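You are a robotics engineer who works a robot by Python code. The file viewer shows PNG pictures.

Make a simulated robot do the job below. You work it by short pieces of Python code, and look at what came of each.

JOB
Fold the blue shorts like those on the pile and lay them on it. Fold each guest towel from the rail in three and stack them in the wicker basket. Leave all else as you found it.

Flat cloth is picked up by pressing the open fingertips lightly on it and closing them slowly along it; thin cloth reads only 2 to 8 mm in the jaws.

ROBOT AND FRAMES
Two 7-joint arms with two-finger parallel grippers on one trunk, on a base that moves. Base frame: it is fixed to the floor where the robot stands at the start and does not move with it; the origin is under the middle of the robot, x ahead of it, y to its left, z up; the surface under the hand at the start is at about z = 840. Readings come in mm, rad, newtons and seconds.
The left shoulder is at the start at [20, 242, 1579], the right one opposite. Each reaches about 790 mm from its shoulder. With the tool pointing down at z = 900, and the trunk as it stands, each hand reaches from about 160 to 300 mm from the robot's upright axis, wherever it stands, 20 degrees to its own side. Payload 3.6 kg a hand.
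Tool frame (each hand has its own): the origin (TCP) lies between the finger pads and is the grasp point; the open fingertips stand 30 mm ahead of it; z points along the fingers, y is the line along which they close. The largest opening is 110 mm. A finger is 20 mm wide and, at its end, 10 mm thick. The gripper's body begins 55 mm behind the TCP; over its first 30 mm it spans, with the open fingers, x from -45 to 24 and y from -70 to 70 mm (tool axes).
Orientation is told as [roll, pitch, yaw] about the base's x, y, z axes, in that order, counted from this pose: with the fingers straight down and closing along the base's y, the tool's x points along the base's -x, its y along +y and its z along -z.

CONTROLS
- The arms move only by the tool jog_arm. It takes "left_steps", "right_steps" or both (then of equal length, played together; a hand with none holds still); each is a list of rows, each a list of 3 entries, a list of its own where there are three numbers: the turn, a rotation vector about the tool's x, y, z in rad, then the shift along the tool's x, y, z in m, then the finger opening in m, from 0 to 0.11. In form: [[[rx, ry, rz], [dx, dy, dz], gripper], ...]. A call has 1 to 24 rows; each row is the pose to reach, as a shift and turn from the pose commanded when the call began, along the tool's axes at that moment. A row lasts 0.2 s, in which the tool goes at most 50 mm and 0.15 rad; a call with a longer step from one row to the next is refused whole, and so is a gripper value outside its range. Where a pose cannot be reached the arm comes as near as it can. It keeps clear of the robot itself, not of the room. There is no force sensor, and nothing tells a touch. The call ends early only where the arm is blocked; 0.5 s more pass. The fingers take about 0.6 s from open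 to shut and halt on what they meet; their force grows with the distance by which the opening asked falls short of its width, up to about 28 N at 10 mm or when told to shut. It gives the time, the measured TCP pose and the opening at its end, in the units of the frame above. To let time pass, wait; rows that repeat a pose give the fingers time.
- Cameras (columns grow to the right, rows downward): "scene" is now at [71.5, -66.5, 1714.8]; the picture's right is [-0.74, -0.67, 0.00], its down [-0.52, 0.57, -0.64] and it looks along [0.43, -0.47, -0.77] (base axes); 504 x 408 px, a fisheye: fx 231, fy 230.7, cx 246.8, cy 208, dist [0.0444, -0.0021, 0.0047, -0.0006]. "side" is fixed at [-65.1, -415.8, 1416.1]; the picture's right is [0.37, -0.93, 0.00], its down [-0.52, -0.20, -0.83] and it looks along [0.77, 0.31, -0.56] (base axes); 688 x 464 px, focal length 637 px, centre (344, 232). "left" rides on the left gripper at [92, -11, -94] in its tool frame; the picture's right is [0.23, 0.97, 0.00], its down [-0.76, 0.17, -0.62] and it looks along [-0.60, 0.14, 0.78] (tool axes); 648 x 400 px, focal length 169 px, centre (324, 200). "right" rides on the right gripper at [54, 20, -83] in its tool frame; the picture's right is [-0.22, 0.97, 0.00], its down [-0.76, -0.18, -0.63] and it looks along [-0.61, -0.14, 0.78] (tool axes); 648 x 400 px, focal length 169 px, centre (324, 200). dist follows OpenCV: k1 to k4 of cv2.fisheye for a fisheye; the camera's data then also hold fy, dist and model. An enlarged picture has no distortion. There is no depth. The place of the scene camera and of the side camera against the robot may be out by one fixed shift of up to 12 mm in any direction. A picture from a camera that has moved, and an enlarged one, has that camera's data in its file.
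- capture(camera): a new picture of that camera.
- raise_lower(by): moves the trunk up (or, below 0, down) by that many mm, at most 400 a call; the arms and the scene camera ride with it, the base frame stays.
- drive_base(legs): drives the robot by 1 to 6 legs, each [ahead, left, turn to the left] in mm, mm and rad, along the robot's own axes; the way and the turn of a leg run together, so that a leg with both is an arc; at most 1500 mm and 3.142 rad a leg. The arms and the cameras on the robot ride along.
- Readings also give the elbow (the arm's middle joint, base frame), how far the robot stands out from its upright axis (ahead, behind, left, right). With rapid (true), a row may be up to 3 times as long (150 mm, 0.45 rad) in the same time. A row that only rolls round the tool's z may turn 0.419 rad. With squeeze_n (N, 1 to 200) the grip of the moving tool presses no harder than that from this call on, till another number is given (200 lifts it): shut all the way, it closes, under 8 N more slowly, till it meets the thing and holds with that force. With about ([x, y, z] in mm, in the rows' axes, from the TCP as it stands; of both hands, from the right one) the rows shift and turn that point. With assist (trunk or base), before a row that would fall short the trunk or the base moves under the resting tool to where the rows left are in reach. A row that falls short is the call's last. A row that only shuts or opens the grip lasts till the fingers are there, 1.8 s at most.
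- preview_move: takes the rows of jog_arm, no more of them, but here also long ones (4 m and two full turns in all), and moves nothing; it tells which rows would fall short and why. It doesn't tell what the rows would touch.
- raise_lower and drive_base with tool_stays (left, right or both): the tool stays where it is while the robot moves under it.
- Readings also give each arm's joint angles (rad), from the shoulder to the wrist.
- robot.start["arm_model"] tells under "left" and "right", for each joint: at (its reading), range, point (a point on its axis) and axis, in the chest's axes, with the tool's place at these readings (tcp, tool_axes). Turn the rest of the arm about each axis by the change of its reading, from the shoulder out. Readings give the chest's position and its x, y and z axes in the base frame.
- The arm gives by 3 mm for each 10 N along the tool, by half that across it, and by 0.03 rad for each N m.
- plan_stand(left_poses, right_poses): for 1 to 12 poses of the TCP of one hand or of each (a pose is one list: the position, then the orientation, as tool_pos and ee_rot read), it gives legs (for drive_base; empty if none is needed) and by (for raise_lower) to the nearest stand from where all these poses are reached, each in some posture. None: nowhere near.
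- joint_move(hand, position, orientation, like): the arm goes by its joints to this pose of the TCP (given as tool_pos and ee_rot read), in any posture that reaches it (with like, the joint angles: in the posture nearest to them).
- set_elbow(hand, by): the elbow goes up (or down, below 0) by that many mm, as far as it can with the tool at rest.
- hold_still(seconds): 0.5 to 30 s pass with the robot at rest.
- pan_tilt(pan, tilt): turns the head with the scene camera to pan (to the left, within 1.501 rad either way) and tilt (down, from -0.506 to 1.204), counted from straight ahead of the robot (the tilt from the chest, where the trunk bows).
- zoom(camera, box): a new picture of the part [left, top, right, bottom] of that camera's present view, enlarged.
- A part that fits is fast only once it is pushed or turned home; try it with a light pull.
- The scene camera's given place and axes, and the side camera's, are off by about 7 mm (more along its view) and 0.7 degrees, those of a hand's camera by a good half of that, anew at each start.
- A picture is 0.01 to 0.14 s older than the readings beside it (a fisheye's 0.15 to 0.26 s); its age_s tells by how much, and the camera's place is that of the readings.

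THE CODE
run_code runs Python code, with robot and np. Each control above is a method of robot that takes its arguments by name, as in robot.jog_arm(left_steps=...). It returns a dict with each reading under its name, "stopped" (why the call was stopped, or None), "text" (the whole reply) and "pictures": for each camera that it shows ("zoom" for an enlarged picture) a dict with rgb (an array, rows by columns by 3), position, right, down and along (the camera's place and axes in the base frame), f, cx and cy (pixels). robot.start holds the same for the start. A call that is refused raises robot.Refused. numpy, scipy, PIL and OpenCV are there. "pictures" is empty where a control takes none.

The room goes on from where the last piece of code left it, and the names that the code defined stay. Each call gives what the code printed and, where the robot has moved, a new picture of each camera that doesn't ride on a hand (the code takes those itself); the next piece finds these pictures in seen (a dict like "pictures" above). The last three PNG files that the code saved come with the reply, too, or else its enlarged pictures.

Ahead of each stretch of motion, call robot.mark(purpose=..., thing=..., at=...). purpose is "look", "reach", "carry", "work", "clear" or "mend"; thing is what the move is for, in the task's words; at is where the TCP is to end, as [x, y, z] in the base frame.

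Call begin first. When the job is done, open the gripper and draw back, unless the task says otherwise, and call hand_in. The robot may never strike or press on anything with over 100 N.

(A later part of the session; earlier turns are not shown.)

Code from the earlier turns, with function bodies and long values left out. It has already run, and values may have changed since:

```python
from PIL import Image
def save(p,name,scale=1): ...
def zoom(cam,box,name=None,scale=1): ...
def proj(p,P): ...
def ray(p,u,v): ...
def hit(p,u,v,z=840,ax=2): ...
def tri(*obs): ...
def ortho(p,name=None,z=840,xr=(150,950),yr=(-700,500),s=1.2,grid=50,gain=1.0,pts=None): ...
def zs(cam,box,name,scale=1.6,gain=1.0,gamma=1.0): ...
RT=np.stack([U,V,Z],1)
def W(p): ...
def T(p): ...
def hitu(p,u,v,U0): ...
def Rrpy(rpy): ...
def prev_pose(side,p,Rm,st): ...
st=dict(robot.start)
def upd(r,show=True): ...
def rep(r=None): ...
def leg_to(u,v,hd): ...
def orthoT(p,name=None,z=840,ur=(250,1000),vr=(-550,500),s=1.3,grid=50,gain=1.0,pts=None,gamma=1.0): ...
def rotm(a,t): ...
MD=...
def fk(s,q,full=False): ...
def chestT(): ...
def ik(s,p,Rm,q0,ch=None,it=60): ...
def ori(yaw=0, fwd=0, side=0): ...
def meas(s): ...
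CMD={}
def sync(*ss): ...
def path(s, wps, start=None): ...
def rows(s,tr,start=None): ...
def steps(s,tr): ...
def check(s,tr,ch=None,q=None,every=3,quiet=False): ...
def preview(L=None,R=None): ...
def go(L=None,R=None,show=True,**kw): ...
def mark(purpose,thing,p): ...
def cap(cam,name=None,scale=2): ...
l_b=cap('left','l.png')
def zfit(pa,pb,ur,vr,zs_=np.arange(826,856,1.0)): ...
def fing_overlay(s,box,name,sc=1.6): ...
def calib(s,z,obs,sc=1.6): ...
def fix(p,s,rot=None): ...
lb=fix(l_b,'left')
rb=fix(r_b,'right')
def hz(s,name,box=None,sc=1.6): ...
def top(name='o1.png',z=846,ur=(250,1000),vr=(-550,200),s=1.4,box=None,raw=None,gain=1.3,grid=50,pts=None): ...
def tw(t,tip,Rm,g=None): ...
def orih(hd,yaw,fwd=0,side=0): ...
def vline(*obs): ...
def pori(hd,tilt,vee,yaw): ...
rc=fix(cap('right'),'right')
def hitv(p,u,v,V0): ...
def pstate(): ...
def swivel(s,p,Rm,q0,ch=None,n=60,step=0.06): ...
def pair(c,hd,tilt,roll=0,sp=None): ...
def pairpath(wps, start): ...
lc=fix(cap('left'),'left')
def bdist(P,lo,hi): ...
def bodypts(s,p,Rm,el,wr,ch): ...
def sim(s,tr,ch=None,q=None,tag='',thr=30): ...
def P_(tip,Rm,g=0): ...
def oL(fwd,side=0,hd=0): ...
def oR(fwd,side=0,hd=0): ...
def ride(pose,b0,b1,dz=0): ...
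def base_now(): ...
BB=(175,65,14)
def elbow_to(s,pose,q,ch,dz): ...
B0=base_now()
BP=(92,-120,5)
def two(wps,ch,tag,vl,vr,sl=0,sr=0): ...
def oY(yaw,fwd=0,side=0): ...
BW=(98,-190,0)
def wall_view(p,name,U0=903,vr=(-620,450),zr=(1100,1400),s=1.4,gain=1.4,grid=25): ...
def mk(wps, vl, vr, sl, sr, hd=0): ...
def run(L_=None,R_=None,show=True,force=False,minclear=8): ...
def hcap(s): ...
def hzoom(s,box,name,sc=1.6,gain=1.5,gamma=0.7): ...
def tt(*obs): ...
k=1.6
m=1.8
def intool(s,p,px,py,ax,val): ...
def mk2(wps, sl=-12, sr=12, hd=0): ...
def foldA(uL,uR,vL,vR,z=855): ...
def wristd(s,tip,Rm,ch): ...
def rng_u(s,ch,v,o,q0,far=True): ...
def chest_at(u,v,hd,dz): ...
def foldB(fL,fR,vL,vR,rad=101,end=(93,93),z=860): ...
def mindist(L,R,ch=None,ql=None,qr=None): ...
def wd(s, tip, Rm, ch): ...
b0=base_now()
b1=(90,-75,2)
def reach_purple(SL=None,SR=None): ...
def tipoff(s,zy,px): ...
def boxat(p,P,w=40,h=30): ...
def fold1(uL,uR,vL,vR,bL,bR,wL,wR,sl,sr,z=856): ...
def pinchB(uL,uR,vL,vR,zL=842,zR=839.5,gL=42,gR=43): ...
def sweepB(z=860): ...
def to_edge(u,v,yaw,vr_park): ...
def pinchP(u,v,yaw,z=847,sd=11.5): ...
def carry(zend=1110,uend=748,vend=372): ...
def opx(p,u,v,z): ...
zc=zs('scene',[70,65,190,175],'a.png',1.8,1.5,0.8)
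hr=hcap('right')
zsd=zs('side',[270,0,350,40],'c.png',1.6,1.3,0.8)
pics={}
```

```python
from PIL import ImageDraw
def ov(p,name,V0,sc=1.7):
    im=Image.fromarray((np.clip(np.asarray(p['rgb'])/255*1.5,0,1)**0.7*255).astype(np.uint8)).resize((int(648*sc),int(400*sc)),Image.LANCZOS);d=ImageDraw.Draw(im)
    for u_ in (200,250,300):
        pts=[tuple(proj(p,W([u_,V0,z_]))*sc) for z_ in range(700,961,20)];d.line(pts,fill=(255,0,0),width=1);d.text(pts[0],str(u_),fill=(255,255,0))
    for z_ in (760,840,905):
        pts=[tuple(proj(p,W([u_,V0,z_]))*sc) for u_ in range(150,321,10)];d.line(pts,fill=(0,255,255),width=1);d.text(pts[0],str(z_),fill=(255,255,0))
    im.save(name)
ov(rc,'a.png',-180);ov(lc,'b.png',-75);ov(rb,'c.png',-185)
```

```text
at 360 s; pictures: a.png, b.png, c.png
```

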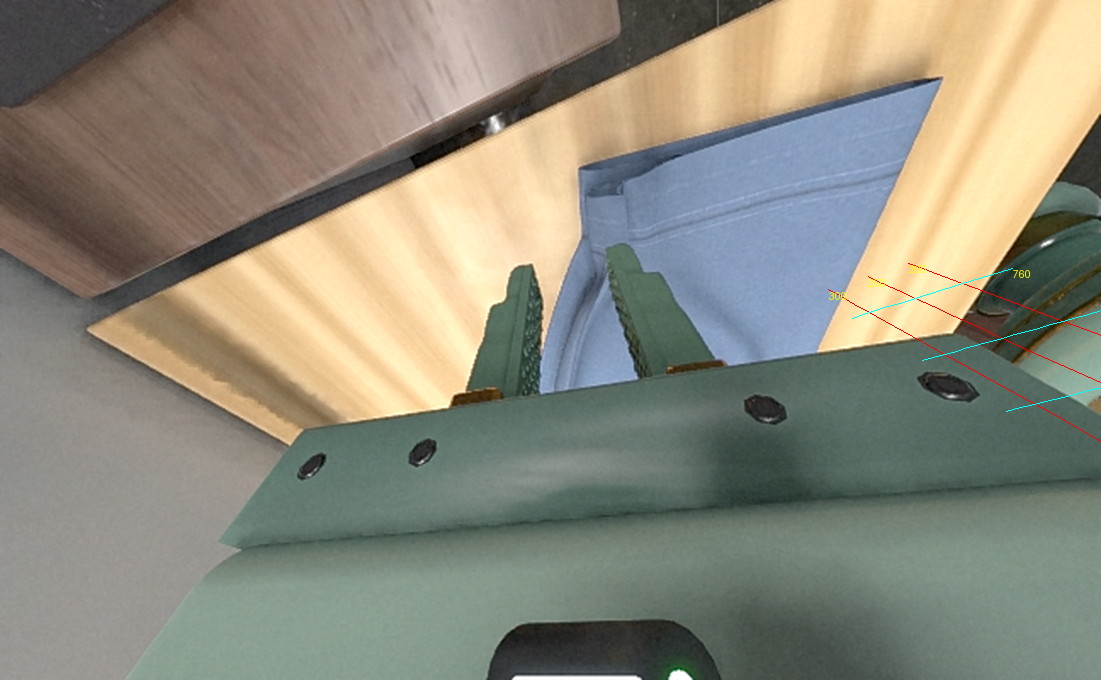

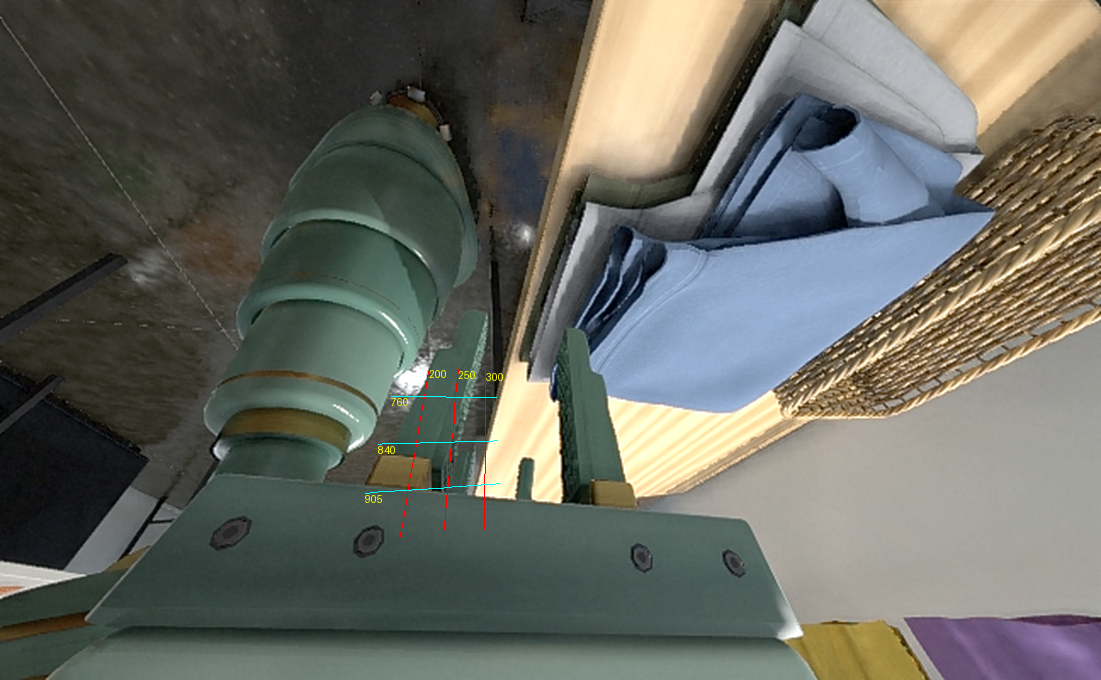

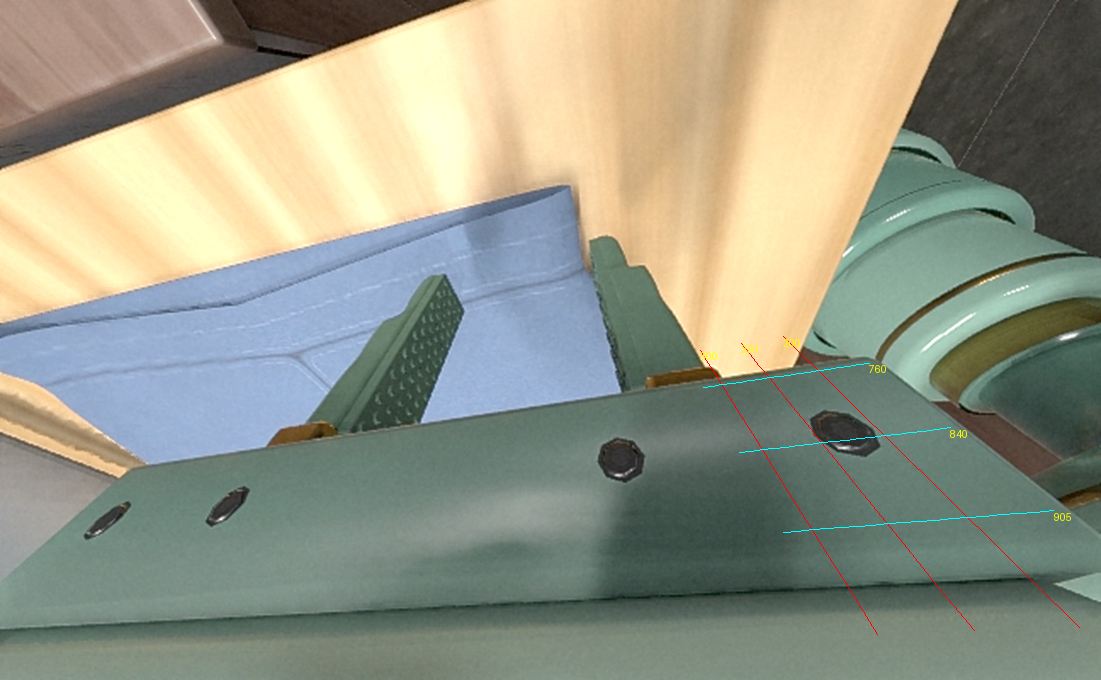

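```python
b0=base_now();b1=(122,50,10);ch1=chest_at(*b1,-450)
HL=P_([878,378,1134],oL(126,22),44);HR=P_([878,193,1131],oR(126,20),44)
print(wd('left',[878,378,1134],oL(126,22),ch1),wd('right',[878,193,1131],oR(126,20),ch1))
pL=ride(HL,b1,b0);pR=ride(HR,b1,b0);print(pL[0]+30*pL[1][:,2],pR[0]+30*pR[1][:,2])
L=path('left',[tw(7,[812,285,1035],ori(-42,50,6),42),(22,*pL)])
R=path('right',[tw(11,[790,-220,1095],oR(92,15,-4),42),(22,*pR)])
ql=sim('left',L);qr=sim('right',R);print(steps('left',L),steps('right',R),mindist(L,R))
sim('left',[HL],ch1,ql);sim('right',[HR],ch1,qr)
for o in swivel('left',HL[0],HL[1],ql,ch1): print(o[0] if np.isscalar(o[0]) else '',np.round(o[1]),np.round(o[2],2))
```

```text
551.2021036223335 550.1819540915016
[ 886.19451672  143.18712704 1134.        ] [ 860.63565793  -40.038812   1131.        ]
   l err 0 lim 0.71 (2, 22) elb end [ 475.  244. 1063.] vmax 396.0 q [ 1.58  0.3  -1.58  1.02 -0.42 -1.44  1.14] {'wall': (20, 'upper', 6)}
   r err 0 lim 0.36 (4, 4) elb end [ 503. -308. 1072.] vmax -308.0 q [ 1.62  0.1  -1.71  1.03 -0.62 -1.21  0.85] {}
(np.float64(13.9), np.float64(0.119)) (np.float64(24.4), np.float64(0.064)) (30, 22, 'fore', 'box')
   l err 0 lim 0.71 (2, 1) elb end [ 457.  422. 1063.] vmax 422.0 q [ 1.58  0.31 -1.58  1.03 -0.42 -1.44  1.14] {'wall': (-5, 'upper', 1)}
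   r err 0 lim 0.51 (2, 1) elb end [ 562. -123. 1072.] vmax -123.0 q [ 1.62  0.11 -1.71  1.04 -0.62 -1.22  0.85] {'br': (21, 'fore', 1)}
-58 [432. 252. 957.] [ 1.09 -0.34  0.24  1.03 -2.79 -0.43  1.18]
-57 [432. 255. 956.] [ 1.08 -0.33  0.22  1.03 -2.74 -0.44  1.15]
-56 [432. 257. 955.] [ 1.08 -0.32  0.2   1.03 -2.7  -0.44  1.12]
-55 [432. 260. 954.] [ 1.08 -0.31  0.18  1.03 -2.65 -0.45  1.09]
-54 [432. 263. 953.] [ 1.08 -0.29  0.15  1.03 -2.6  -0.45  1.06]
-53 [432. 265. 952.] [ 1.08 -0.28  0.13  1.03 -2.55 -0.46  1.04]
-52 [432. 268. 951.] [ 1.07 -0.27  0.11  1.03 -2.5  -0.46  1.01]
-51 [432. 271. 951.] [ 1.07 -0.26  0.09  1.03 -2.46 -0.47  0.99]
-50 [431. 274. 950.] [ 1.07 -0.25  0.07  1.03 -2.41 -0.48  0.96]
-49 [431. 277. 949.] [ 1.07 -0.24  0.04  1.03 -2.36 -0.49  0.94]
-48 [431. 280. 949.] [ 1.07 -0.23  0.02  1.03 -2.31 -0.5   0.91]
-47 [431. 284. 948.] [ 1.07 -0.21 -0.    1.03 -2.26 -0.51  0.89]
-46 [431. 287. 948.] [ 1.07 -0.2  -0.03  1.03 -2.22 -0.52  0.87]
-45 [431. 290. 948.] [ 1.07 -0.19 -0.05  1.03 -2.17 -0.53  0.85]
-44 [431. 294. 947.] [ 1.07 -0.17 -0.08  1.03 -2.12 -0.54  0.83]
-43 [431. 297. 947.] [ 1.07 -0.16 -0.1   1.03 -2.07 -0.56  0.82]
-42 [431. 301. 947.] [ 1.08 -0.14 -0.13  1.03 -2.03 -0.57  0.8 ]
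-41 [431. 305. 947.] [ 1.08 -0.13 -0.16  1.03 -1.98 -0.59  0.79]
-40 [431. 309. 948.] [ 1.08 -0.11 -0.18  1.03 -1.93 -0.61  0.78]
-39 [432. 313. 948.] [ 1.08 -0.1  -0.21  1.03 -1.89 -0.62  0.77]
-38 [432. 317. 948.] [ 1.09 -0.08 -0.24  1.03 -1.84 -0.64  0.76]
-37 [432. 321. 949.] [ 1.09 -0.07 -0.27  1.03 -1.8  -0.66  0.75]
-36 [432. 325. 950.] [ 1.1  -0.05 -0.3   1.03 -1.75 -0.68  0.74]
-35 [433. 329. 951.] [ 1.1  -0.04 -0.33  1.03 -1.71 -0.7   0.74]
-34 [433. 333. 952.] [ 1.11 -0.02 -0.36  1.03 -1.66 -0.72  0.73]
-33 [433. 338. 953.] [ 1.11 -0.01 -0.39  1.03 -1.62 -0.74  0.73]
-32 [433. 342. 954.] [ 1.12  0.01 -0.43  1.03 -1.58 -0.76  0.73]
-31 [434. 346. 956.] [ 1.13  0.03 -0.46  1.03 -1.53 -0.78  0.73]
-30 [434. 350. 958.] [ 1.13  0.04 -0.49  1.03 -1.49 -0.8   0.73]
-29 [435. 354. 960.] [ 1.14  0.06 -0.53  1.03 -1.45 -0.83  0.73]
-28 [435. 358. 962.] [ 1.15  0.07 -0.56  1.03 -1.41 -0.85  0.74]
-27 [436. 362. 964.] [ 1.16  0.09 -0.59  1.03 -1.37 -0.87  0.74]
-26 [436. 366. 966.] [ 1.17  0.1  -0.63  1.03 -1.33 -0.9   0.75]
-25 [437. 370. 969.] [ 1.18  0.12 -0.66  1.03 -1.29 -0.92  0.76]
-24 [438. 374. 971.] [ 1.19  0.13 -0.7   1.03 -1.26 -0.94  0.77]
-23 [438. 377. 974.] [ 1.21  0.14 -0.73  1.03 -1.22 -0.96  0.77]
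-22 [439. 381. 977.] [ 1.22  0.16 -0.77  1.03 -1.18 -0.99  0.78]
-21 [439. 384. 980.] [ 1.23  0.17 -0.8   1.03 -1.14 -1.01  0.79]
-20 [440. 387. 983.] [ 1.25  0.18 -0.84  1.03 -1.11 -1.03  0.81]
-19 [441. 391. 987.] [ 1.26  0.19 -0.87  1.03 -1.07 -1.06  0.82]
-18 [442. 394. 990.] [ 1.27  0.2  -0.91  1.03 -1.03 -1.08  0.83]
-17 [442. 396. 993.] [ 1.29  0.22 -0.95  1.03 -1.   -1.1   0.84]
-16 [443. 399. 997.] [ 1.3   0.23 -0.98  1.03 -0.96 -1.12  0.86]
-15 [ 444.  402. 1001.] [ 1.32  0.24 -1.02  1.03 -0.93 -1.14  0.87]
-14 [ 445.  404. 1005.] [ 1.33  0.24 -1.06  1.03 -0.89 -1.17  0.89]
-13 [ 446.  407. 1008.] [ 1.35  0.25 -1.09  1.03 -0.86 -1.19  0.9 ]
-12 [ 447.  409. 1012.] [ 1.37  0.26 -1.13  1.03 -0.82 -1.21  0.92]
-11 [ 447.  411. 1016.] [ 1.38  0.27 -1.17  1.03 -0.79 -1.23  0.93]
-10 [ 448.  413. 1020.] [ 1.4   0.27 -1.2   1.03 -0.75 -1.25  0.95]
-9 [ 449.  414. 1025.] [ 1.42  0.28 -1.24  1.03 -0.72 -1.27  0.97]
-8 [ 450.  416. 1029.] [ 1.43  0.29 -1.28  1.03 -0.69 -1.29  0.98]
-7 [ 451.  417. 1033.] [ 1.45  0.29 -1.32  1.03 -0.65 -1.31  1.  ]
-6 [ 452.  418. 1037.] [ 1.47  0.29 -1.35  1.03 -0.62 -1.33  1.02]
-5 [ 453.  419. 1041.] [ 1.49  0.3  -1.39  1.03 -0.58 -1.35  1.04]
-4 [ 453.  420. 1046.] [ 1.51  0.3  -1.43  1.03 -0.55 -1.37  1.06]
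-3 [ 454.  421. 1050.] [ 1.52  0.3  -1.47  1.03 -0.52 -1.39  1.08]
-2 [ 455.  421. 1054.] [ 1.54  0.3  -1.51  1.03 -0.48 -1.41  1.1 ]
-1 [ 456.  422. 1059.] [ 1.56  0.3  -1.54  1.03 -0.45 -1.43  1.12]
1 [ 458.  422. 1068.] [ 1.6   0.3  -1.62  1.03 -0.38 -1.46  1.16]
2 [ 459.  422. 1072.] [ 1.61  0.3  -1.66  1.03 -0.35 -1.48  1.18]
3 [ 460.  421. 1076.] [ 1.63  0.3  -1.69  1.03 -0.32 -1.49  1.2 ]
4 [ 461.  421. 1081.] [ 1.65  0.3  -1.73  1.03 -0.28 -1.51  1.22]
5 [ 462.  420. 1085.] [ 1.67  0.3  -1.77  1.03 -0.25 -1.53  1.24]
6 [ 462.  419. 1090.] [ 1.69  0.29 -1.81  1.03 -0.22 -1.54  1.26]
7 [ 463.  419. 1094.] [ 1.7   0.29 -1.85  1.03 -0.18 -1.56  1.28]
8 [ 464.  417. 1098.] [ 1.72  0.28 -1.88  1.03 -0.15 -1.57  1.3 ]
9 [ 465.  416. 1102.] [ 1.74  0.28 -1.92  1.03 -0.11 -1.59  1.32]
10 [ 466.  415. 1107.] [ 1.76  0.27 -1.96  1.03 -0.08 -1.6   1.35]
11 [ 467.  413. 1111.] [ 1.77  0.26 -2.    1.03 -0.05 -1.61  1.37]
12 [ 468.  411. 1115.] [ 1.79  0.26 -2.04  1.03 -0.01 -1.62  1.39]
13 [ 468.  409. 1119.] [ 1.81  0.25 -2.07  1.03  0.02 -1.64  1.41]
14 [ 469.  407. 1123.] [ 1.82  0.24 -2.11  1.03  0.06 -1.65  1.44]
15 [ 470.  405. 1127.] [ 1.84  0.23 -2.15  1.03  0.09 -1.66  1.46]
16 [ 471.  402. 1131.] [ 1.86  0.22 -2.19  1.03  0.13 -1.67  1.48]
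17 [ 471.  399. 1135.] [ 1.87  0.21 -2.23  1.03  0.16 -1.68  1.51]
18 [ 472.  397. 1139.] [ 1.89  0.2  -2.26  1.03  0.19 -1.69  1.53]
19 [ 473.  394. 1143.] [ 1.9   0.18 -2.3   1.03  0.23 -1.69  1.55]
20 [ 474.  390. 1146.] [ 1.91  0.17 -2.34  1.03  0.26 -1.7   1.58]
21 [ 474.  387. 1150.] [ 1.93  0.16 -2.38  1.03  0.3  -1.71  1.6 ]
22 [ 475.  383. 1153.] [ 1.94  0.14 -2.41  1.03  0.33 -1.71  1.62]
23 [ 476.  380. 1157.] [ 1.95  0.13 -2.45  1.03  0.37 -1.72  1.65]
24 [ 476.  376. 1160.] [ 1.97  0.11 -2.49  1.03  0.4  -1.72  1.67]
25 [ 477.  372. 1163.] [ 1.98  0.1  -2.53  1.03  0.44 -1.73  1.69]
at 360 s; pictures: none, as the robot has not moved
```

```python
b0=base_now();b1=(122,44,10.5);ch1=chest_at(*b1,-450)
SLW,SRW=22,21
HL=P_([899,385,1138],oL(131,SLW),44);HR=P_([884,194,1138],oR(127,SRW),44)
print(wd('left',[899,385,1138],oL(131,SLW),ch1),wd('right',[884,194,1138],oR(127,SRW),ch1))
pL=ride(HL,b1,b0);pR=ride(HR,b1,b0);print(pL[0]+30*pL[1][:,2],pR[0]+30*pR[1][:,2])
L=path('left',[tw(8,[832,250,1040],ori(-46,56,4),42),(24,*pL)])
R=path('right',[tw(12,[790,-220,1100],oR(92,15,-4),42),(24,*pR)])
ql=sim('left',L);qr=sim('right',R);print(steps('left',L),steps('right',R),mindist(L,R))
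sim('left',[HL],ch1,ql,thr=45);sim('right',[HR],ch1,qr,thr=45)
def two_(wl,wr,sl,sr): return path('left',wl,sl),path('right',wr,sr)
L1,R1=two_([tw(5,[911,393,1168],oL(131,SLW),44),tw(10,[921,393,1161],oL(127,SLW),0)],[tw(5,[911,206,1165],oR(131,SRW),44),tw(10,[921,206,1158],oR(127,SRW),0)],HL,HR)
q1=sim('left',L1,ch1,ql,thr=45);q2=sim('right',R1,ch1,qr,thr=45);print(mindist(L1,R1,ch1,ql,qr))
print(wd('left',[921,393,1161],oL(127,SLW),ch1),wd('right',[921,206,1158],oR(127,SRW),ch1))
L2,R2=two_([tw(4,[893,386,1195],oL(136,SLW),0),tw(8,[868,374,1280],oL(144,SLW),0),tw(13,[858,368,1362],oL(146,SLW),0)],[tw(4,[893,192,1195],oR(134,SRW),0),tw(8,[866,172,1280],oR(140,SRW),0),tw(13,[858,160,1362],oR(142,SRW),0)],list(L1[-1]),list(R1[-1]))
q3=sim('left',L2,ch1,q1,thr=45);q4=sim('right',R2,ch1,q2,thr=45);print(mindist(L2,R2,ch1,q1,q2))
bw=(92,-77,2);chw=chest_at(*bw,-450)
SL=ride(L2[-1],b1,bw);SR=ride(R2[-1],b1,bw);print(SL[0]+30*SL[1][:,2],SR[0]+30*SR[1][:,2])
L3,R3=two_([tw(9,[750,105,1350],oL(105,SLW,-4),0),tw(20,[590,40,1300],oL(66,SLW),0)],[tw(9,[735,-105,1350],oR(105,SRW,-4),0),tw(20,[585,-175,1300],oR(66,SRW),0)],SL,SR)
q5=sim('left',L3,chw,q3,thr=45);q6=sim('right',R3,chw,q4,thr=45);print(mindist(L3,R3,chw,q3,q4))
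def mk3(wps,sl,sr,SL,SR):
    return (path('left',[(w[0],*P_([w[1],w[5],w[2]],oL(w[3],sl),w[4])) for w in wps],SL),path('right',[(w[0],*P_([w[1]-5,w[6],w[2]],oR(w[3],sr),w[4])) for w in wps],SR))
L4,R4=mk3([(10,762,1292,70,0,24,-192),(14,762,1252,66,0,24,-192),(17,720,1231,60,0,24,-192),(20,660,1192,50,0,24,-192),(25,562,1088,28,0,24,-192),(31,472,978,2,0,24,-192),(36,540,926,-11,0,24,-192),(41,588,856,-25,0,24,-192)],SLW,SRW,list(L3[-1]),list(R3[-1]))
q7=sim('left',L4,chw,q5,thr=45);q8=sim('right',R4,chw,q6,thr=45);print(mindist(L4,R4,chw,q5,q6))
```

```text
586.7375563042991 556.3755866147173
[ 910.76851222  146.02580149 1138.        ] [ 867.89343027  -40.70321968 1138.        ]
   l err 0 lim 0.54 (2, 24) elb end [ 482.  193. 1056.] vmax 387.0 q [ 1.55  0.14 -1.52  0.65 -0.64 -1.33  1.32] {'wall': (29, 'upper', 4), 'br': (25, 'fore', 24)}
   r err 0 lim 0.35 (4, 4) elb end [ 503. -304. 1075.] vmax -304.0 q [ 1.64  0.09 -1.72  0.98 -0.66 -1.18  0.88] {}
(np.float64(15.1), np.float64(0.122)) (np.float64(22.5), np.float64(0.061)) (35, 24, 'fore', 'box')
   l err 0 lim 0.54 (2, 1) elb end [ 468.  370. 1056.] vmax 370.0 q [ 1.55  0.14 -1.52  0.66 -0.64 -1.33  1.32] {'wall': (30, 'cam', 1)}
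   r err 0 lim 0.5 (2, 1) elb end [ 563. -121. 1076.] vmax -121.0 q [ 1.63  0.09 -1.72  0.98 -0.66 -1.19  0.87] {'br': (26, 'fore', 1)}
   l err 0 lim 0.48 (4, 7) elb end [ 475.  357. 1077.] vmax 369.0 q [ 1.62  0.1  -1.55  0.54 -0.62 -1.17  1.26] {'wall': (22, 'cam', 4)}
   r err 0 lim 0.31 (2, 7) elb end [ 551.  -70. 1086.] vmax -66.0 q [ 1.67 -0.07 -1.76  0.61 -0.76 -1.03  1.04] {'br': (28, 'fore', 1)}
(33, 3, 'fore', 'box')
593.7090175212558 590.0585123071384
   l err 0 lim 0.51 (2, 1) elb end [ 473.  378. 1150.] vmax 382.0 q [ 1.85  0.16 -1.43  0.78 -0.59 -1.33  1.19] {'wall': (23, 'cam', 1)}
   r err 0 lim 0.35 (2, 1) elb end [ 566. -156. 1185.] vmax -76.0 q [ 1.98  0.21 -1.68  1.09 -0.65 -1.06  0.77] {}
(35, 1, 'fore', 'box')
[ 867.80592464  134.65341314 1362.        ] [ 837.06156713  -71.06188644 1362.        ]
   l err 199 lim 0.02 (6, 16) elb end [ 467.   56. 1083.] vmax 284.0 q [ 1.53 -0.38 -0.23  1.92  0.16 -2.84 -0.53] {}
   r err 0 lim 0.35 (4, 20) elb end [ 368. -523. 1282.] vmax -350.0 q [ 2.51  0.85 -1.38  2.16  1.82 -1.54  0.17] {}
(53, 2, 'fore', 'box')
   l err 504 lim 0.02 (2, 1) elb end [414.  74. 941.] vmax 145.0 q [ 1.03 -0.38  0.55  1.5  -0.38 -2.84 -0.74] {'pile': (-8, 'upper', 39), 'table': (-33, 'upper', 31)}
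   r err 0 lim 0.11 (4, 30) elb end [ 467. -469. 1099.] vmax -469.0 q [ 1.7   0.64 -1.71  1.47  2.6  -1.66 -0.23] {}
(58, 5, 'fore', 'box')
at 360 s; pictures: none, as the robot has not moved
```

```python
def mk4(wps,SL=None,SR=None):
    # (row,u,z,lean,vl,vr,sl,sr,hd,duR)
    return (path('left',[tw(w[0],[w[1],w[4],w[2]],oL(w[3],w[6],w[8]),0) for w in wps],SL),path('right',[tw(w[0],[w[1]+w[9],w[5],w[2]],oR(w[3],w[7],w[8]),0) for w in wps],SR))
for sl in (22,12,4,-4):
    print('side',sl)
    L3,R3=mk4([(9,745,140,105,140,-70,22,21,-6,-20)[:2]+(1355,105,140,-70,22,21,-6,-20),(20,585,1345,68,135,-78,(22+sl)/2,21,0,-5)],SL,SR)
    q5=sim('left',L3,chw,q3,thr=45);q6=sim('right',R3,chw,q4,thr=45);print(mindist(L3,R3,chw,q3,q4))
    L4,R4=mk4([(10,762,1292,70,24,-192,sl,21,0,-5),(14,762,1252,66,24,-192,sl,21,0,-5),(17,720,1231,60,24,-192,sl,21,0,-5),(20,660,1192,50,24,-192,sl,21,0,-5),(25,562,1088,28,24,-192,sl,21,0,-5),(31,472,978,2,24,-192,sl,21,0,-5),(36,540,926,-11,24,-192,sl,21,0,-5),(41,588,856,-25,24,-192,sl,21,0,-5)],list(L3[-1]),list(R3[-1]))
    q7=sim('left',L4[:10],chw,q5,thr=45);q7=sim('left',L4[10:31],chw,q7,thr=45);q7=sim('left',L4[31:],chw,q7,thr=45);q8=sim('right',R4,chw,q6,thr=45);print(mindist(L4,R4,chw,q5,q6))
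```

```text
side 22
   l err 0 lim 0.18 (6, 18) elb end [ 366.  323. 1322.] vmax 324.0 q [ 2.55  0.58 -1.37  1.95  2.27 -2.68  0.83] {}
   r err 0 lim 0.52 (1, 20) elb end [ 420. -424. 1313.] vmax -349.0 q [ 2.45  0.47 -1.21  1.94  1.81 -1.81  0.35] {}
(54, 1, 'fore', 'box')
   l err 0 lim 0.18 (6, 4) elb end [ 485.  153. 1183.] vmax 312.0 q [ 1.91 -0.01 -0.91  1.31  1.05 -2.42  0.16] {}
   l err 0 lim 0.02 (5, 21) elb end [ 482.  230. 1170.] vmax 231.0 q [ 1.92  0.26 -1.51  2.02  2.84 -2.62  1.25] {}
   l err 0 lim 0.02 (5, 1) elb end [ 487.  160. 1074.] vmax 231.0 q [ 1.62  0.03 -1.59  1.02  2.76 -2.75  0.52] {'table': (43, 'body', 10)}
   r err 0 lim 0.11 (4, 30) elb end [ 462. -470. 1073.] vmax -431.0 q [ 1.58  0.65 -1.53  1.47  2.54 -1.78 -0.13] {}
(56, 1, 'fore', 'box')
side 12
   l err 0 lim 0.23 (6, 18) elb end [ 373.  334. 1305.] vmax 334.0 q [ 2.48  0.62 -1.25  1.98  2.21 -2.63  0.74] {}
   r err 0 lim 0.52 (1, 20) elb end [ 420. -424. 1313.] vmax -349.0 q [ 2.45  0.47 -1.21  1.94  1.81 -1.81  0.35] {}
(54, 3, 'fore', 'box')
   l err 0 lim 0.23 (6, 2) elb end [ 489.  172. 1162.] vmax 324.0 q [ 1.83  0.04 -0.78  1.44  1.02 -2.3   0.  ] {}
   l err 0 lim 0.1 (6, 9) elb end [ 477.  262. 1138.] vmax 262.0 q [ 1.8   0.36 -1.36  2.1   2.74 -2.58  1.19] {}
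   l err 0 lim 0.12 (5, 1) elb end [ 483.  191. 1056.] vmax 262.0 q [ 1.54  0.13 -1.41  1.11  2.67 -2.69  0.5 ] {}
   r err 0 lim 0.11 (4, 30) elb end [ 462. -470. 1073.] vmax -431.0 q [ 1.58  0.65 -1.53  1.47  2.54 -1.78 -0.13] {}
(77, 1, 'fore', 'box')
side 4
   l err 0 lim 0.28 (6, 19) elb end [ 378.  342. 1291.] vmax 342.0 q [ 2.42  0.65 -1.17  2.    2.17 -2.59  0.66] {}
   r err 0 lim 0.52 (1, 20) elb end [ 420. -424. 1313.] vmax -349.0 q [ 2.45  0.47 -1.21  1.94  1.81 -1.81  0.35] {}
(53, 1, 'fore', 'box')
   l err 0 lim 0.28 (6, 1) elb end [ 490.  183. 1146.] vmax 332.0 q [ 1.77  0.07 -0.68  1.51  1.02 -2.19 -0.13] {}
   l err 0 lim 0.19 (6, 9) elb end [ 468.  285. 1112.] vmax 285.0 q [ 1.7   0.44 -1.24  2.16  2.65 -2.51  1.1 ] {}
   l err 0 lim 0.22 (5, 1) elb end [ 477.  213. 1041.] vmax 285.0 q [ 1.48  0.2  -1.29  1.17  2.6  -2.61  0.45] {'bn': (32, 'cam', 10), 'br': (31, 'cam', 10)}
   r err 0 lim 0.11 (4, 30) elb end [ 462. -470. 1073.] vmax -431.0 q [ 1.58  0.65 -1.53  1.47  2.54 -1.78 -0.13] {}
(88, 1, 'box', 'box')
side -4
   l err 0 lim 0.33 (6, 19) elb end [ 383.  349. 1278.] vmax 349.0 q [ 2.35  0.67 -1.08  2.01  2.13 -2.54  0.58] {}
   r err 0 lim 0.52 (1, 20) elb end [ 420. -424. 1313.] vmax -349.0 q [ 2.45  0.47 -1.21  1.94  1.81 -1.81  0.35] {}
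(52, 3, 'fore', 'box')
   l err 0 lim 0.33 (6, 1) elb end [ 490.  193. 1131.] vmax 339.0 q [ 1.72  0.1  -0.59  1.56  1.04 -2.09 -0.26] {}
   l err 0 lim 0.29 (6, 10) elb end [ 456.  307. 1087.] vmax 307.0 q [ 1.6   0.51 -1.12  2.21  2.55 -2.42  0.99] {}
   l err 0 lim 0.32 (5, 1) elb end [ 468.  234. 1026.] vmax 306.0 q [ 1.42  0.26 -1.18  1.23  2.53 -2.51  0.37] {'bn': (16, 'cam', 10), 'br': (16, 'cam', 10), 'pile': (39, 'cam', 10)}
   r err 0 lim 0.11 (4, 30) elb end [ 462. -470. 1073.] vmax -431.0 q [ 1.58  0.65 -1.53  1.47  2.54 -1.78 -0.13] {}
(96, 1, 'box', 'box')
at 360 s; pictures: none, as the robot has not moved
```

```python
b0=base_now();b1=(123,44,10.5);ch1=chest_at(*b1,-450)
HL=P_([882,378,1139],oL(128,SLW),44);HR=P_([876,191,1136],oR(127,SRW),44)
print(wd('left',[882,378,1139],oL(128,SLW),ch1))
pL=ride(HL,b1,b0);pR=ride(HR,b1,b0)
L=path('left',[tw(8,[826,250,1042],ori(-46,55,4),42),(24,*pL)])
R=path('right',[tw(12,[785,-220,1100],oR(92,15,-4),42),(24,*pR)])
ql=sim('left',L);qr=sim('right',R);print(mindist(L,R))
sim('left',[HL],ch1,ql,thr=45);sim('right',[HR],ch1,qr,thr=45)
mark('reach','white guest towel',[882,378,1139])
run(L,R)
for s in ('left','right'):
    e=T(st[s+'_elbow']);print(s,ride([e,np.eye(3),0],b0,b1)[0].round())
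```

```text
560.5935164214563
   l err 0 lim 0.67 (2, 24) elb end [ 477.  233. 1058.] vmax 388.0 q [ 1.56  0.27 -1.53  0.94 -0.51 -1.4   1.17] {'wall': (27, 'upper', 5)}
   r err 0 lim 0.35 (4, 4) elb end [ 503. -313. 1075.] vmax -313.0 q [ 1.63  0.12 -1.72  1.05 -0.63 -1.22  0.85] {}
(32, 24, 'fore', 'box')
   l err 0 lim 0.67 (2, 1) elb end [ 458.  408. 1058.] vmax 408.0 q [ 1.56  0.27 -1.53  0.95 -0.51 -1.4   1.17] {'wall': (8, 'upper', 1)}
   r err 0 lim 0.53 (2, 1) elb end [ 566. -130. 1075.] vmax -130.0 q [ 1.63  0.12 -1.72  1.06 -0.63 -1.22  0.85] {'br': (24, 'fore', 1)}
   l err 0 lim 0.67 (2, 24) elb end [ 477.  233. 1058.] vmax 388.0 q [ 1.56  0.27 -1.53  0.94 -0.51 -1.4   1.17] {'wall': (27, 'upper', 5)}
   r err 0 lim 0.35 (4, 4) elb end [ 503. -313. 1075.] vmax -313.0 q [ 1.63  0.12 -1.72  1.05 -0.63 -1.22  0.85] {}
t 365.7 base [ 92.1 -77.2] 2.1 chest [ 166.5  -74.1 1128.1] pitch 11.9 out [830.0, 300.0, 370.0, 320.0]
  left [ 868.4  133.6 1121.5] z [0.78 0.26 0.57] y [-0.61  0.09  0.79] open 43.6 elbow [ 476.1  233.3 1056.9] q [ 1.55  0.27 -1.51  0.95 -0.52 -1.4   1.16]
  right [ 835.4  -49.4 1118.8] z [0.79 0.24 0.56] y [ 0.6  -0.09 -0.8 ] open 43.9 elbow [ 502.1 -312.9 1073.1] q [ 1.63  0.12 -1.71  1.04 -0.65 -1.21  0.84]
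left [ 457.  408. 1057.]
right [ 563. -129. 1073.]
at 366 s; pictures: scene, side
```

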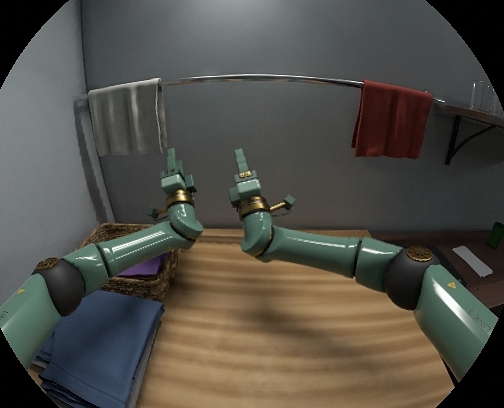

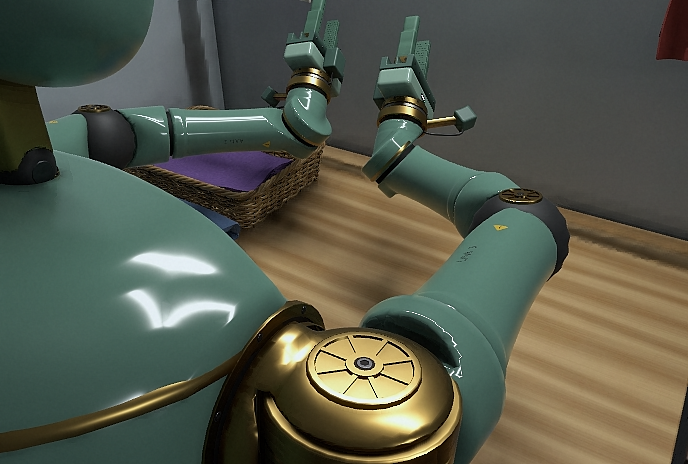

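```python
hr=hcap('right');save(hr,'c.png',1.6)
bx=boxat(hr,[908,260,1145],60,40);print(bx)
zr=hzoom('right',bx,'a.png')
zy=zs('scene',[85,105,205,190],'b.png',1.8,1.5,0.8)
print(proj(zr,W([908,190,1138]))*k,proj(zr,W([908,409,1142]))*k)
```

```text
[297, 209, 417, 289]
[555.69538343 235.34663954] [512.54789624 473.86669785]
at 366 s; pictures: c.png, a.png, b.png
```

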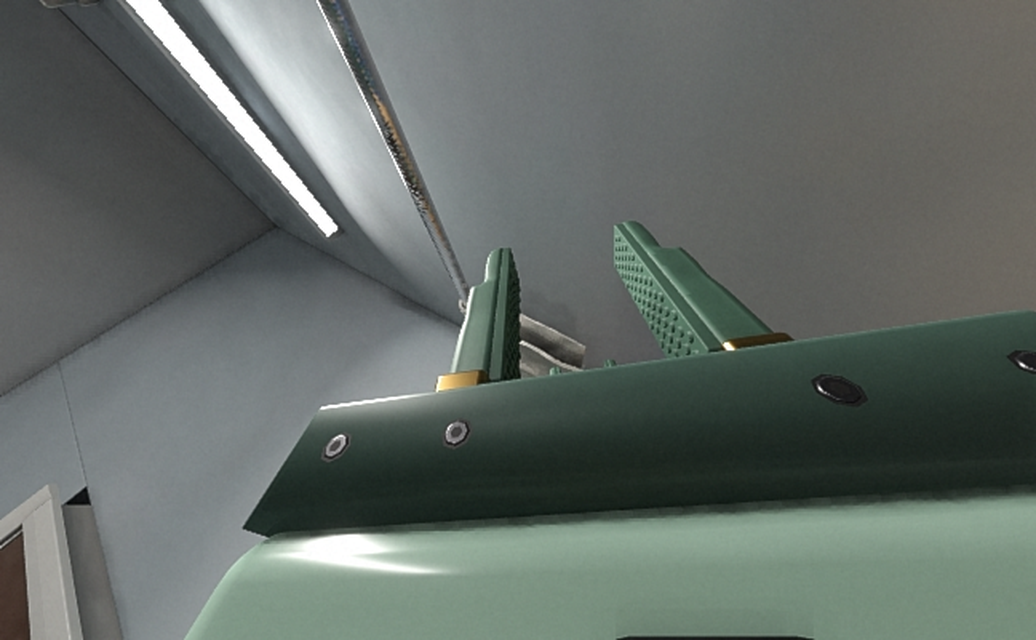

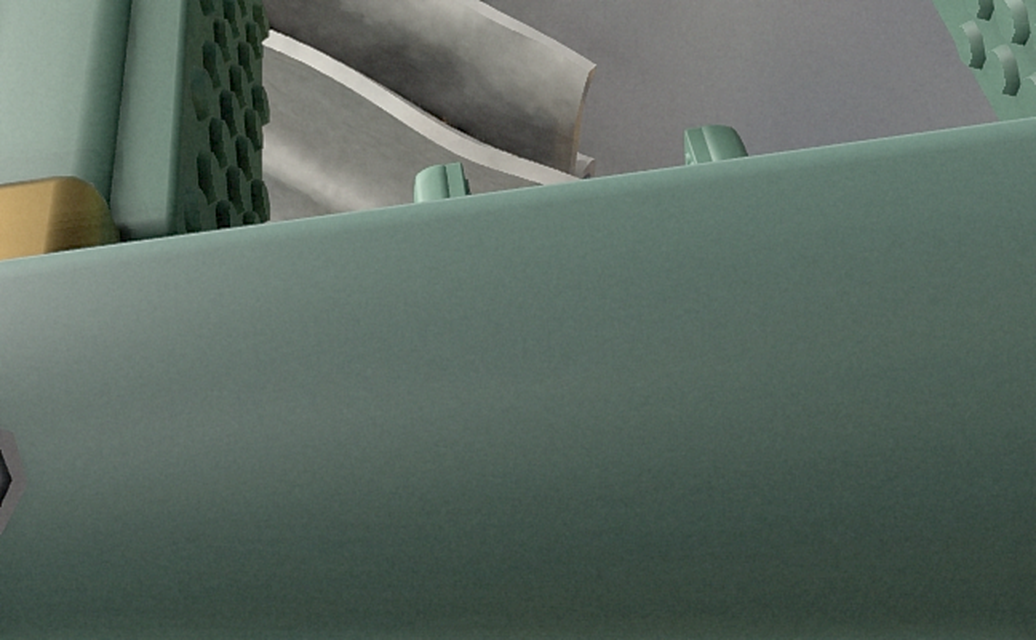

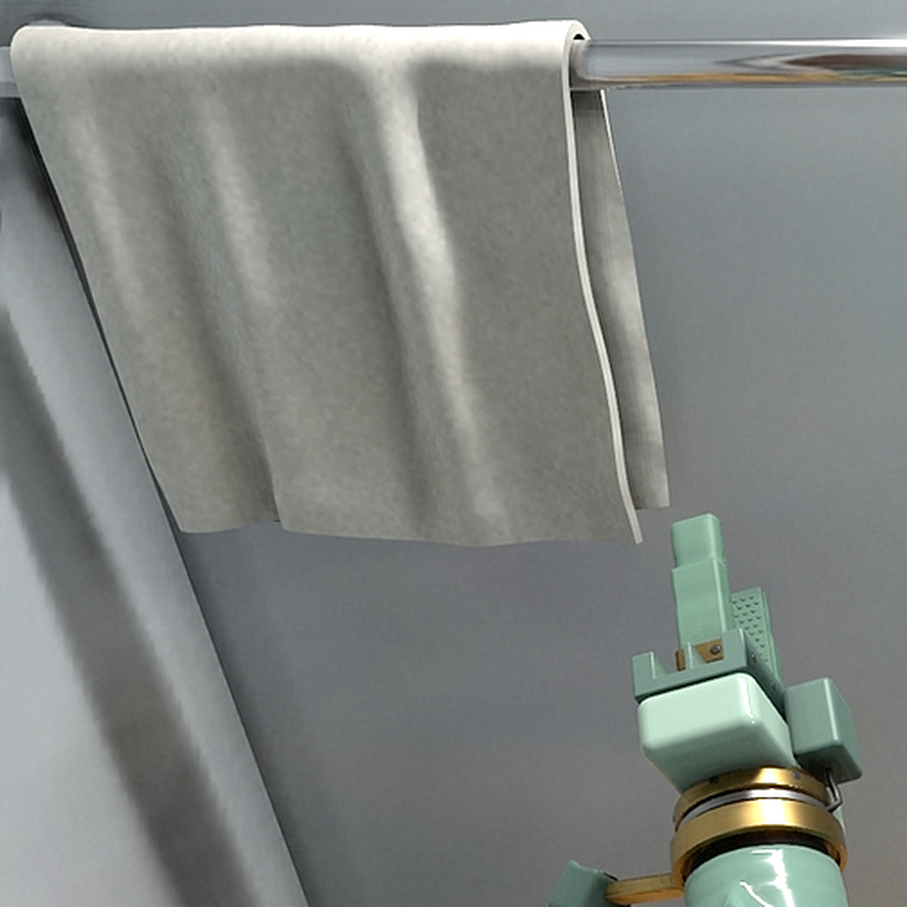

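```python
off=tipoff('left',zy,(697,517));print(off)
for nm,a_,b_ in (('front R',(640,543),(600,183)),('back R',(668,505),(594,67))):
    print(nm,tt((zy,*(np.array(a_)+off)/m),(zr,*np.array(b_)/k)))
p,Rm=meas('left');print([ (proj(zr,W(p+Rm@[0,sg*(21.8+4),30]))*k).round() for sg in (1,-1)])
for U0 in (905,915,925): print(hitu(zy,*(np.array((184,531))+off)/m,U0))
```

```text
[ 8.50524594 -2.40450673]
front R (array([ 927.2,  193.2, 1134.9]), [0.5, 0.5])
back R (array([ 952. ,  185.5, 1148.3]), [1.4, 1.4])
[array([409., 219.]), array([656., 181.])]
[ 905.   400.8 1143.9]
[ 915.   408.7 1141.3]
[ 925.   416.5 1138.8]
at 366 s; pictures: none, as the robot has not moved
```

```python
ov(lb,'a.png',-190);ov(l_b,'b.png',-190)
sd_=cap('side','c.png',1.6)
```

```text
at 366 s; pictures: a.png, b.png, c.png
```

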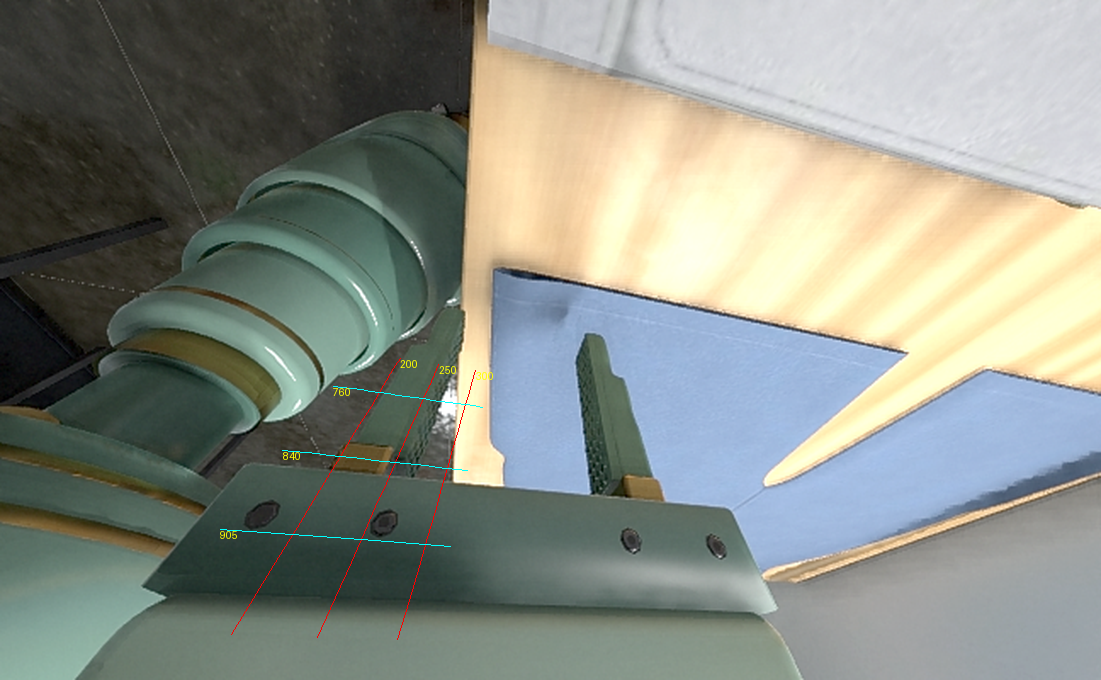

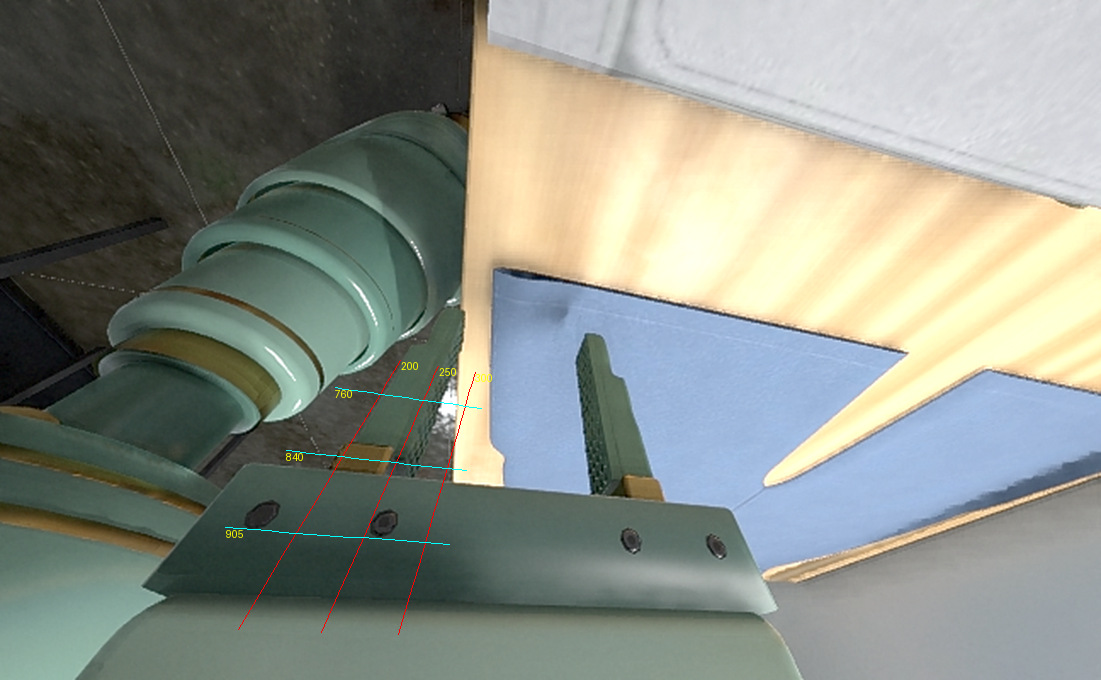

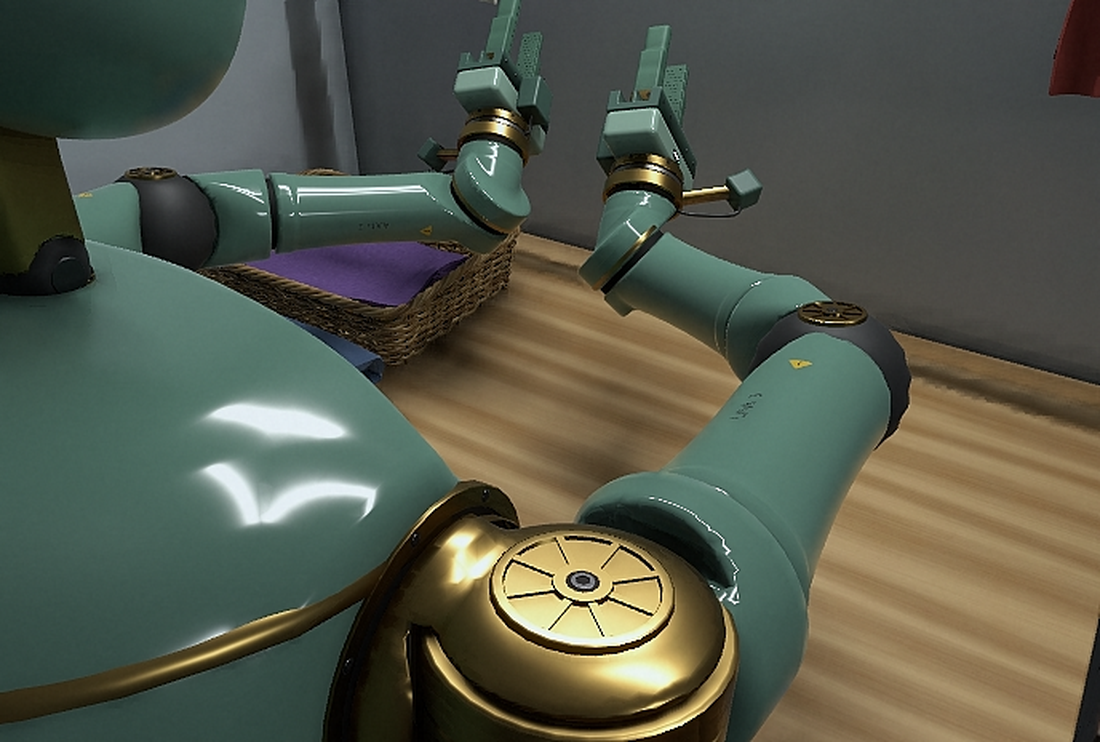

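```python
mark('look','white guest towel',meas('left')[0])
upd(robot.pan_tilt(pan=0.0,tilt=0.95),False)
c=cap('scene','a.png',2);print(T(c['position']),(RT.T@np.array(c['along'])).round(2))
for P in ([305,-74,840],[250,-74,840],[250,-74,905],[280,-74,1000],[312,118,905]): print(P,(proj(c,W(P))*2).round())
```

```text
[ 282.2  -69.9 1253.8] [ 0.58  0.02 -0.81]
[305, -74, 840] [499. 681.]
[250, -74, 840] [497. 745.]
[250, -74, 905] [498. 752.]
[280, -74, 1000] [502. 712.]
[312, 118, 905] [253. 639.]
at 367 s; pictures: scene, side, a.png
```

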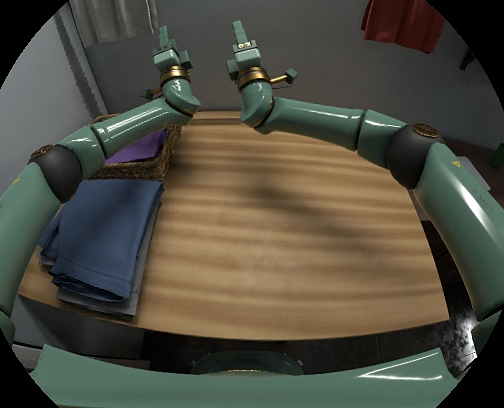

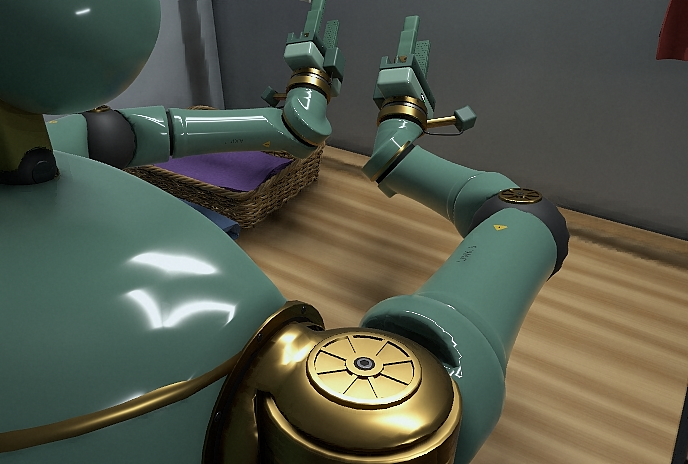

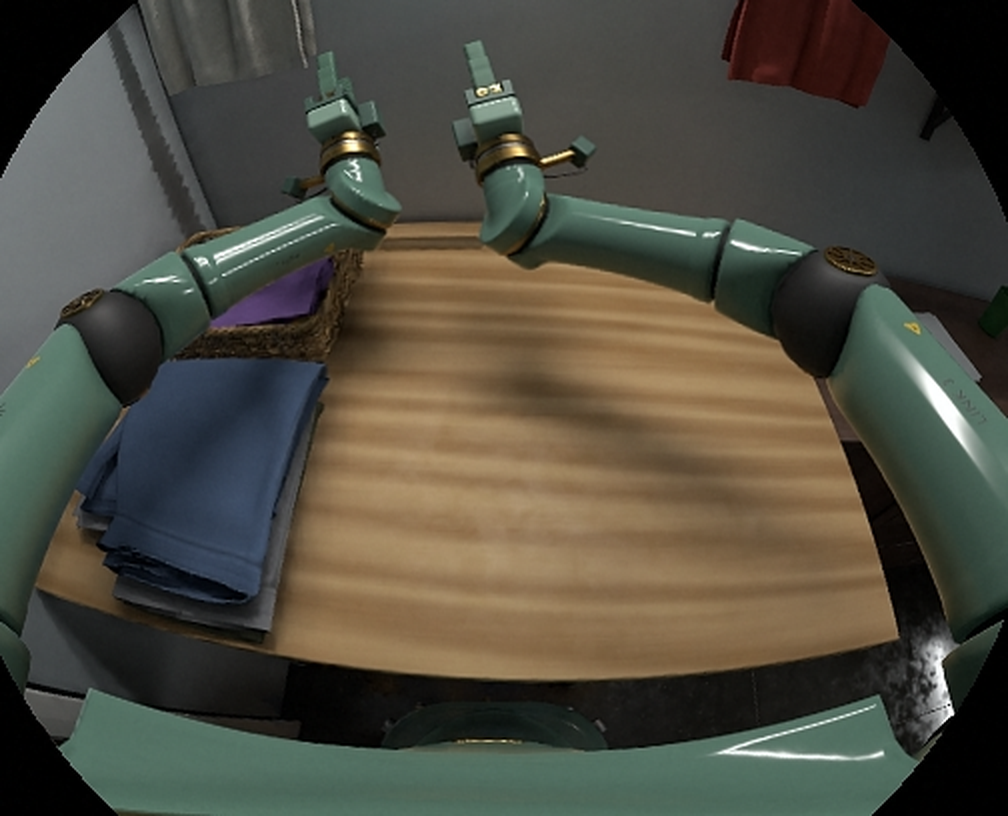

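```python
b0=base_now();b1=(123,44,10.5)
pL=ride(P_([893,382,1138],oL(131,SLW),44),b1,b0)
L=path('left',[(3,*pL)])
mark('reach','white guest towel',[882,382,1138])
run(L,show=False)
b2=(112,42,10.5)
e=ride([T(st['left_elbow']),np.eye(3),0],b0,b2)[0];print('elbow',e.round())
if e[1]<390:
    r=upd(robot.drive_base(legs=[leg_to(*b2)]));sync()
    for s in ('left','right'): CMD[s][2]=44
```

```text
l err 0 lim 0.58 (2, 3) elb end [ 481.  205. 1056.] vmax 226.0 q [ 1.55  0.18 -1.53  0.74 -0.6  -1.37  1.3 ] {'br': (26, 'fore', 3)}
elbow [ 455.  380. 1056.]
t 369.7 base [114.6  42.4] 10.5 chest [ 185.5   55.2 1128.1] pitch 11.9 out [840.0, 310.0, 340.0, 320.0]
  left [ 859.9  370.3 1120. ] z [0.7  0.37 0.61] y [-0.66 -0.01  0.75] open 43.6 elbow [ 453.6  380.6 1055.9] q [ 1.55  0.18 -1.53  0.75 -0.6  -1.38  1.29]
  right [ 842.9  180.2 1118.7] z [0.74 0.36 0.56] y [ 0.6 -0.  -0.8] open 43.9 elbow [ 553.8 -129.9 1073. ] q [ 1.63  0.12 -1.71  1.04 -0.65 -1.21  0.84]
at 370 s; pictures: scene, side
```

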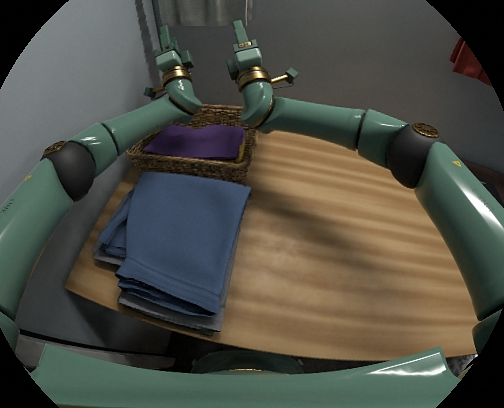

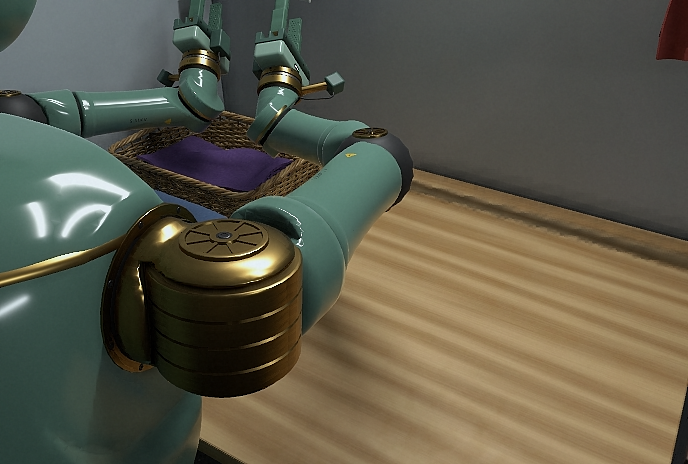

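```python
zl=hzoom('left',[235,105,405,225],'a.png');zr=hzoom('right',[235,75,405,195],'b.png')
zy=zs('scene',[140,0,265,60],'c.png',1.8,1.6,0.75)
print('L',[(proj(zl,W(P))*k).round() for P in ([908,403,1143],[925,416,1139])],'R',(proj(zr,W([925,193,1135]))*k).round())
```

```text
L [array([543., 204.]), array([480., 118.])] R [874. 196.]
at 370 s; pictures: a.png, b.png, c.png
```

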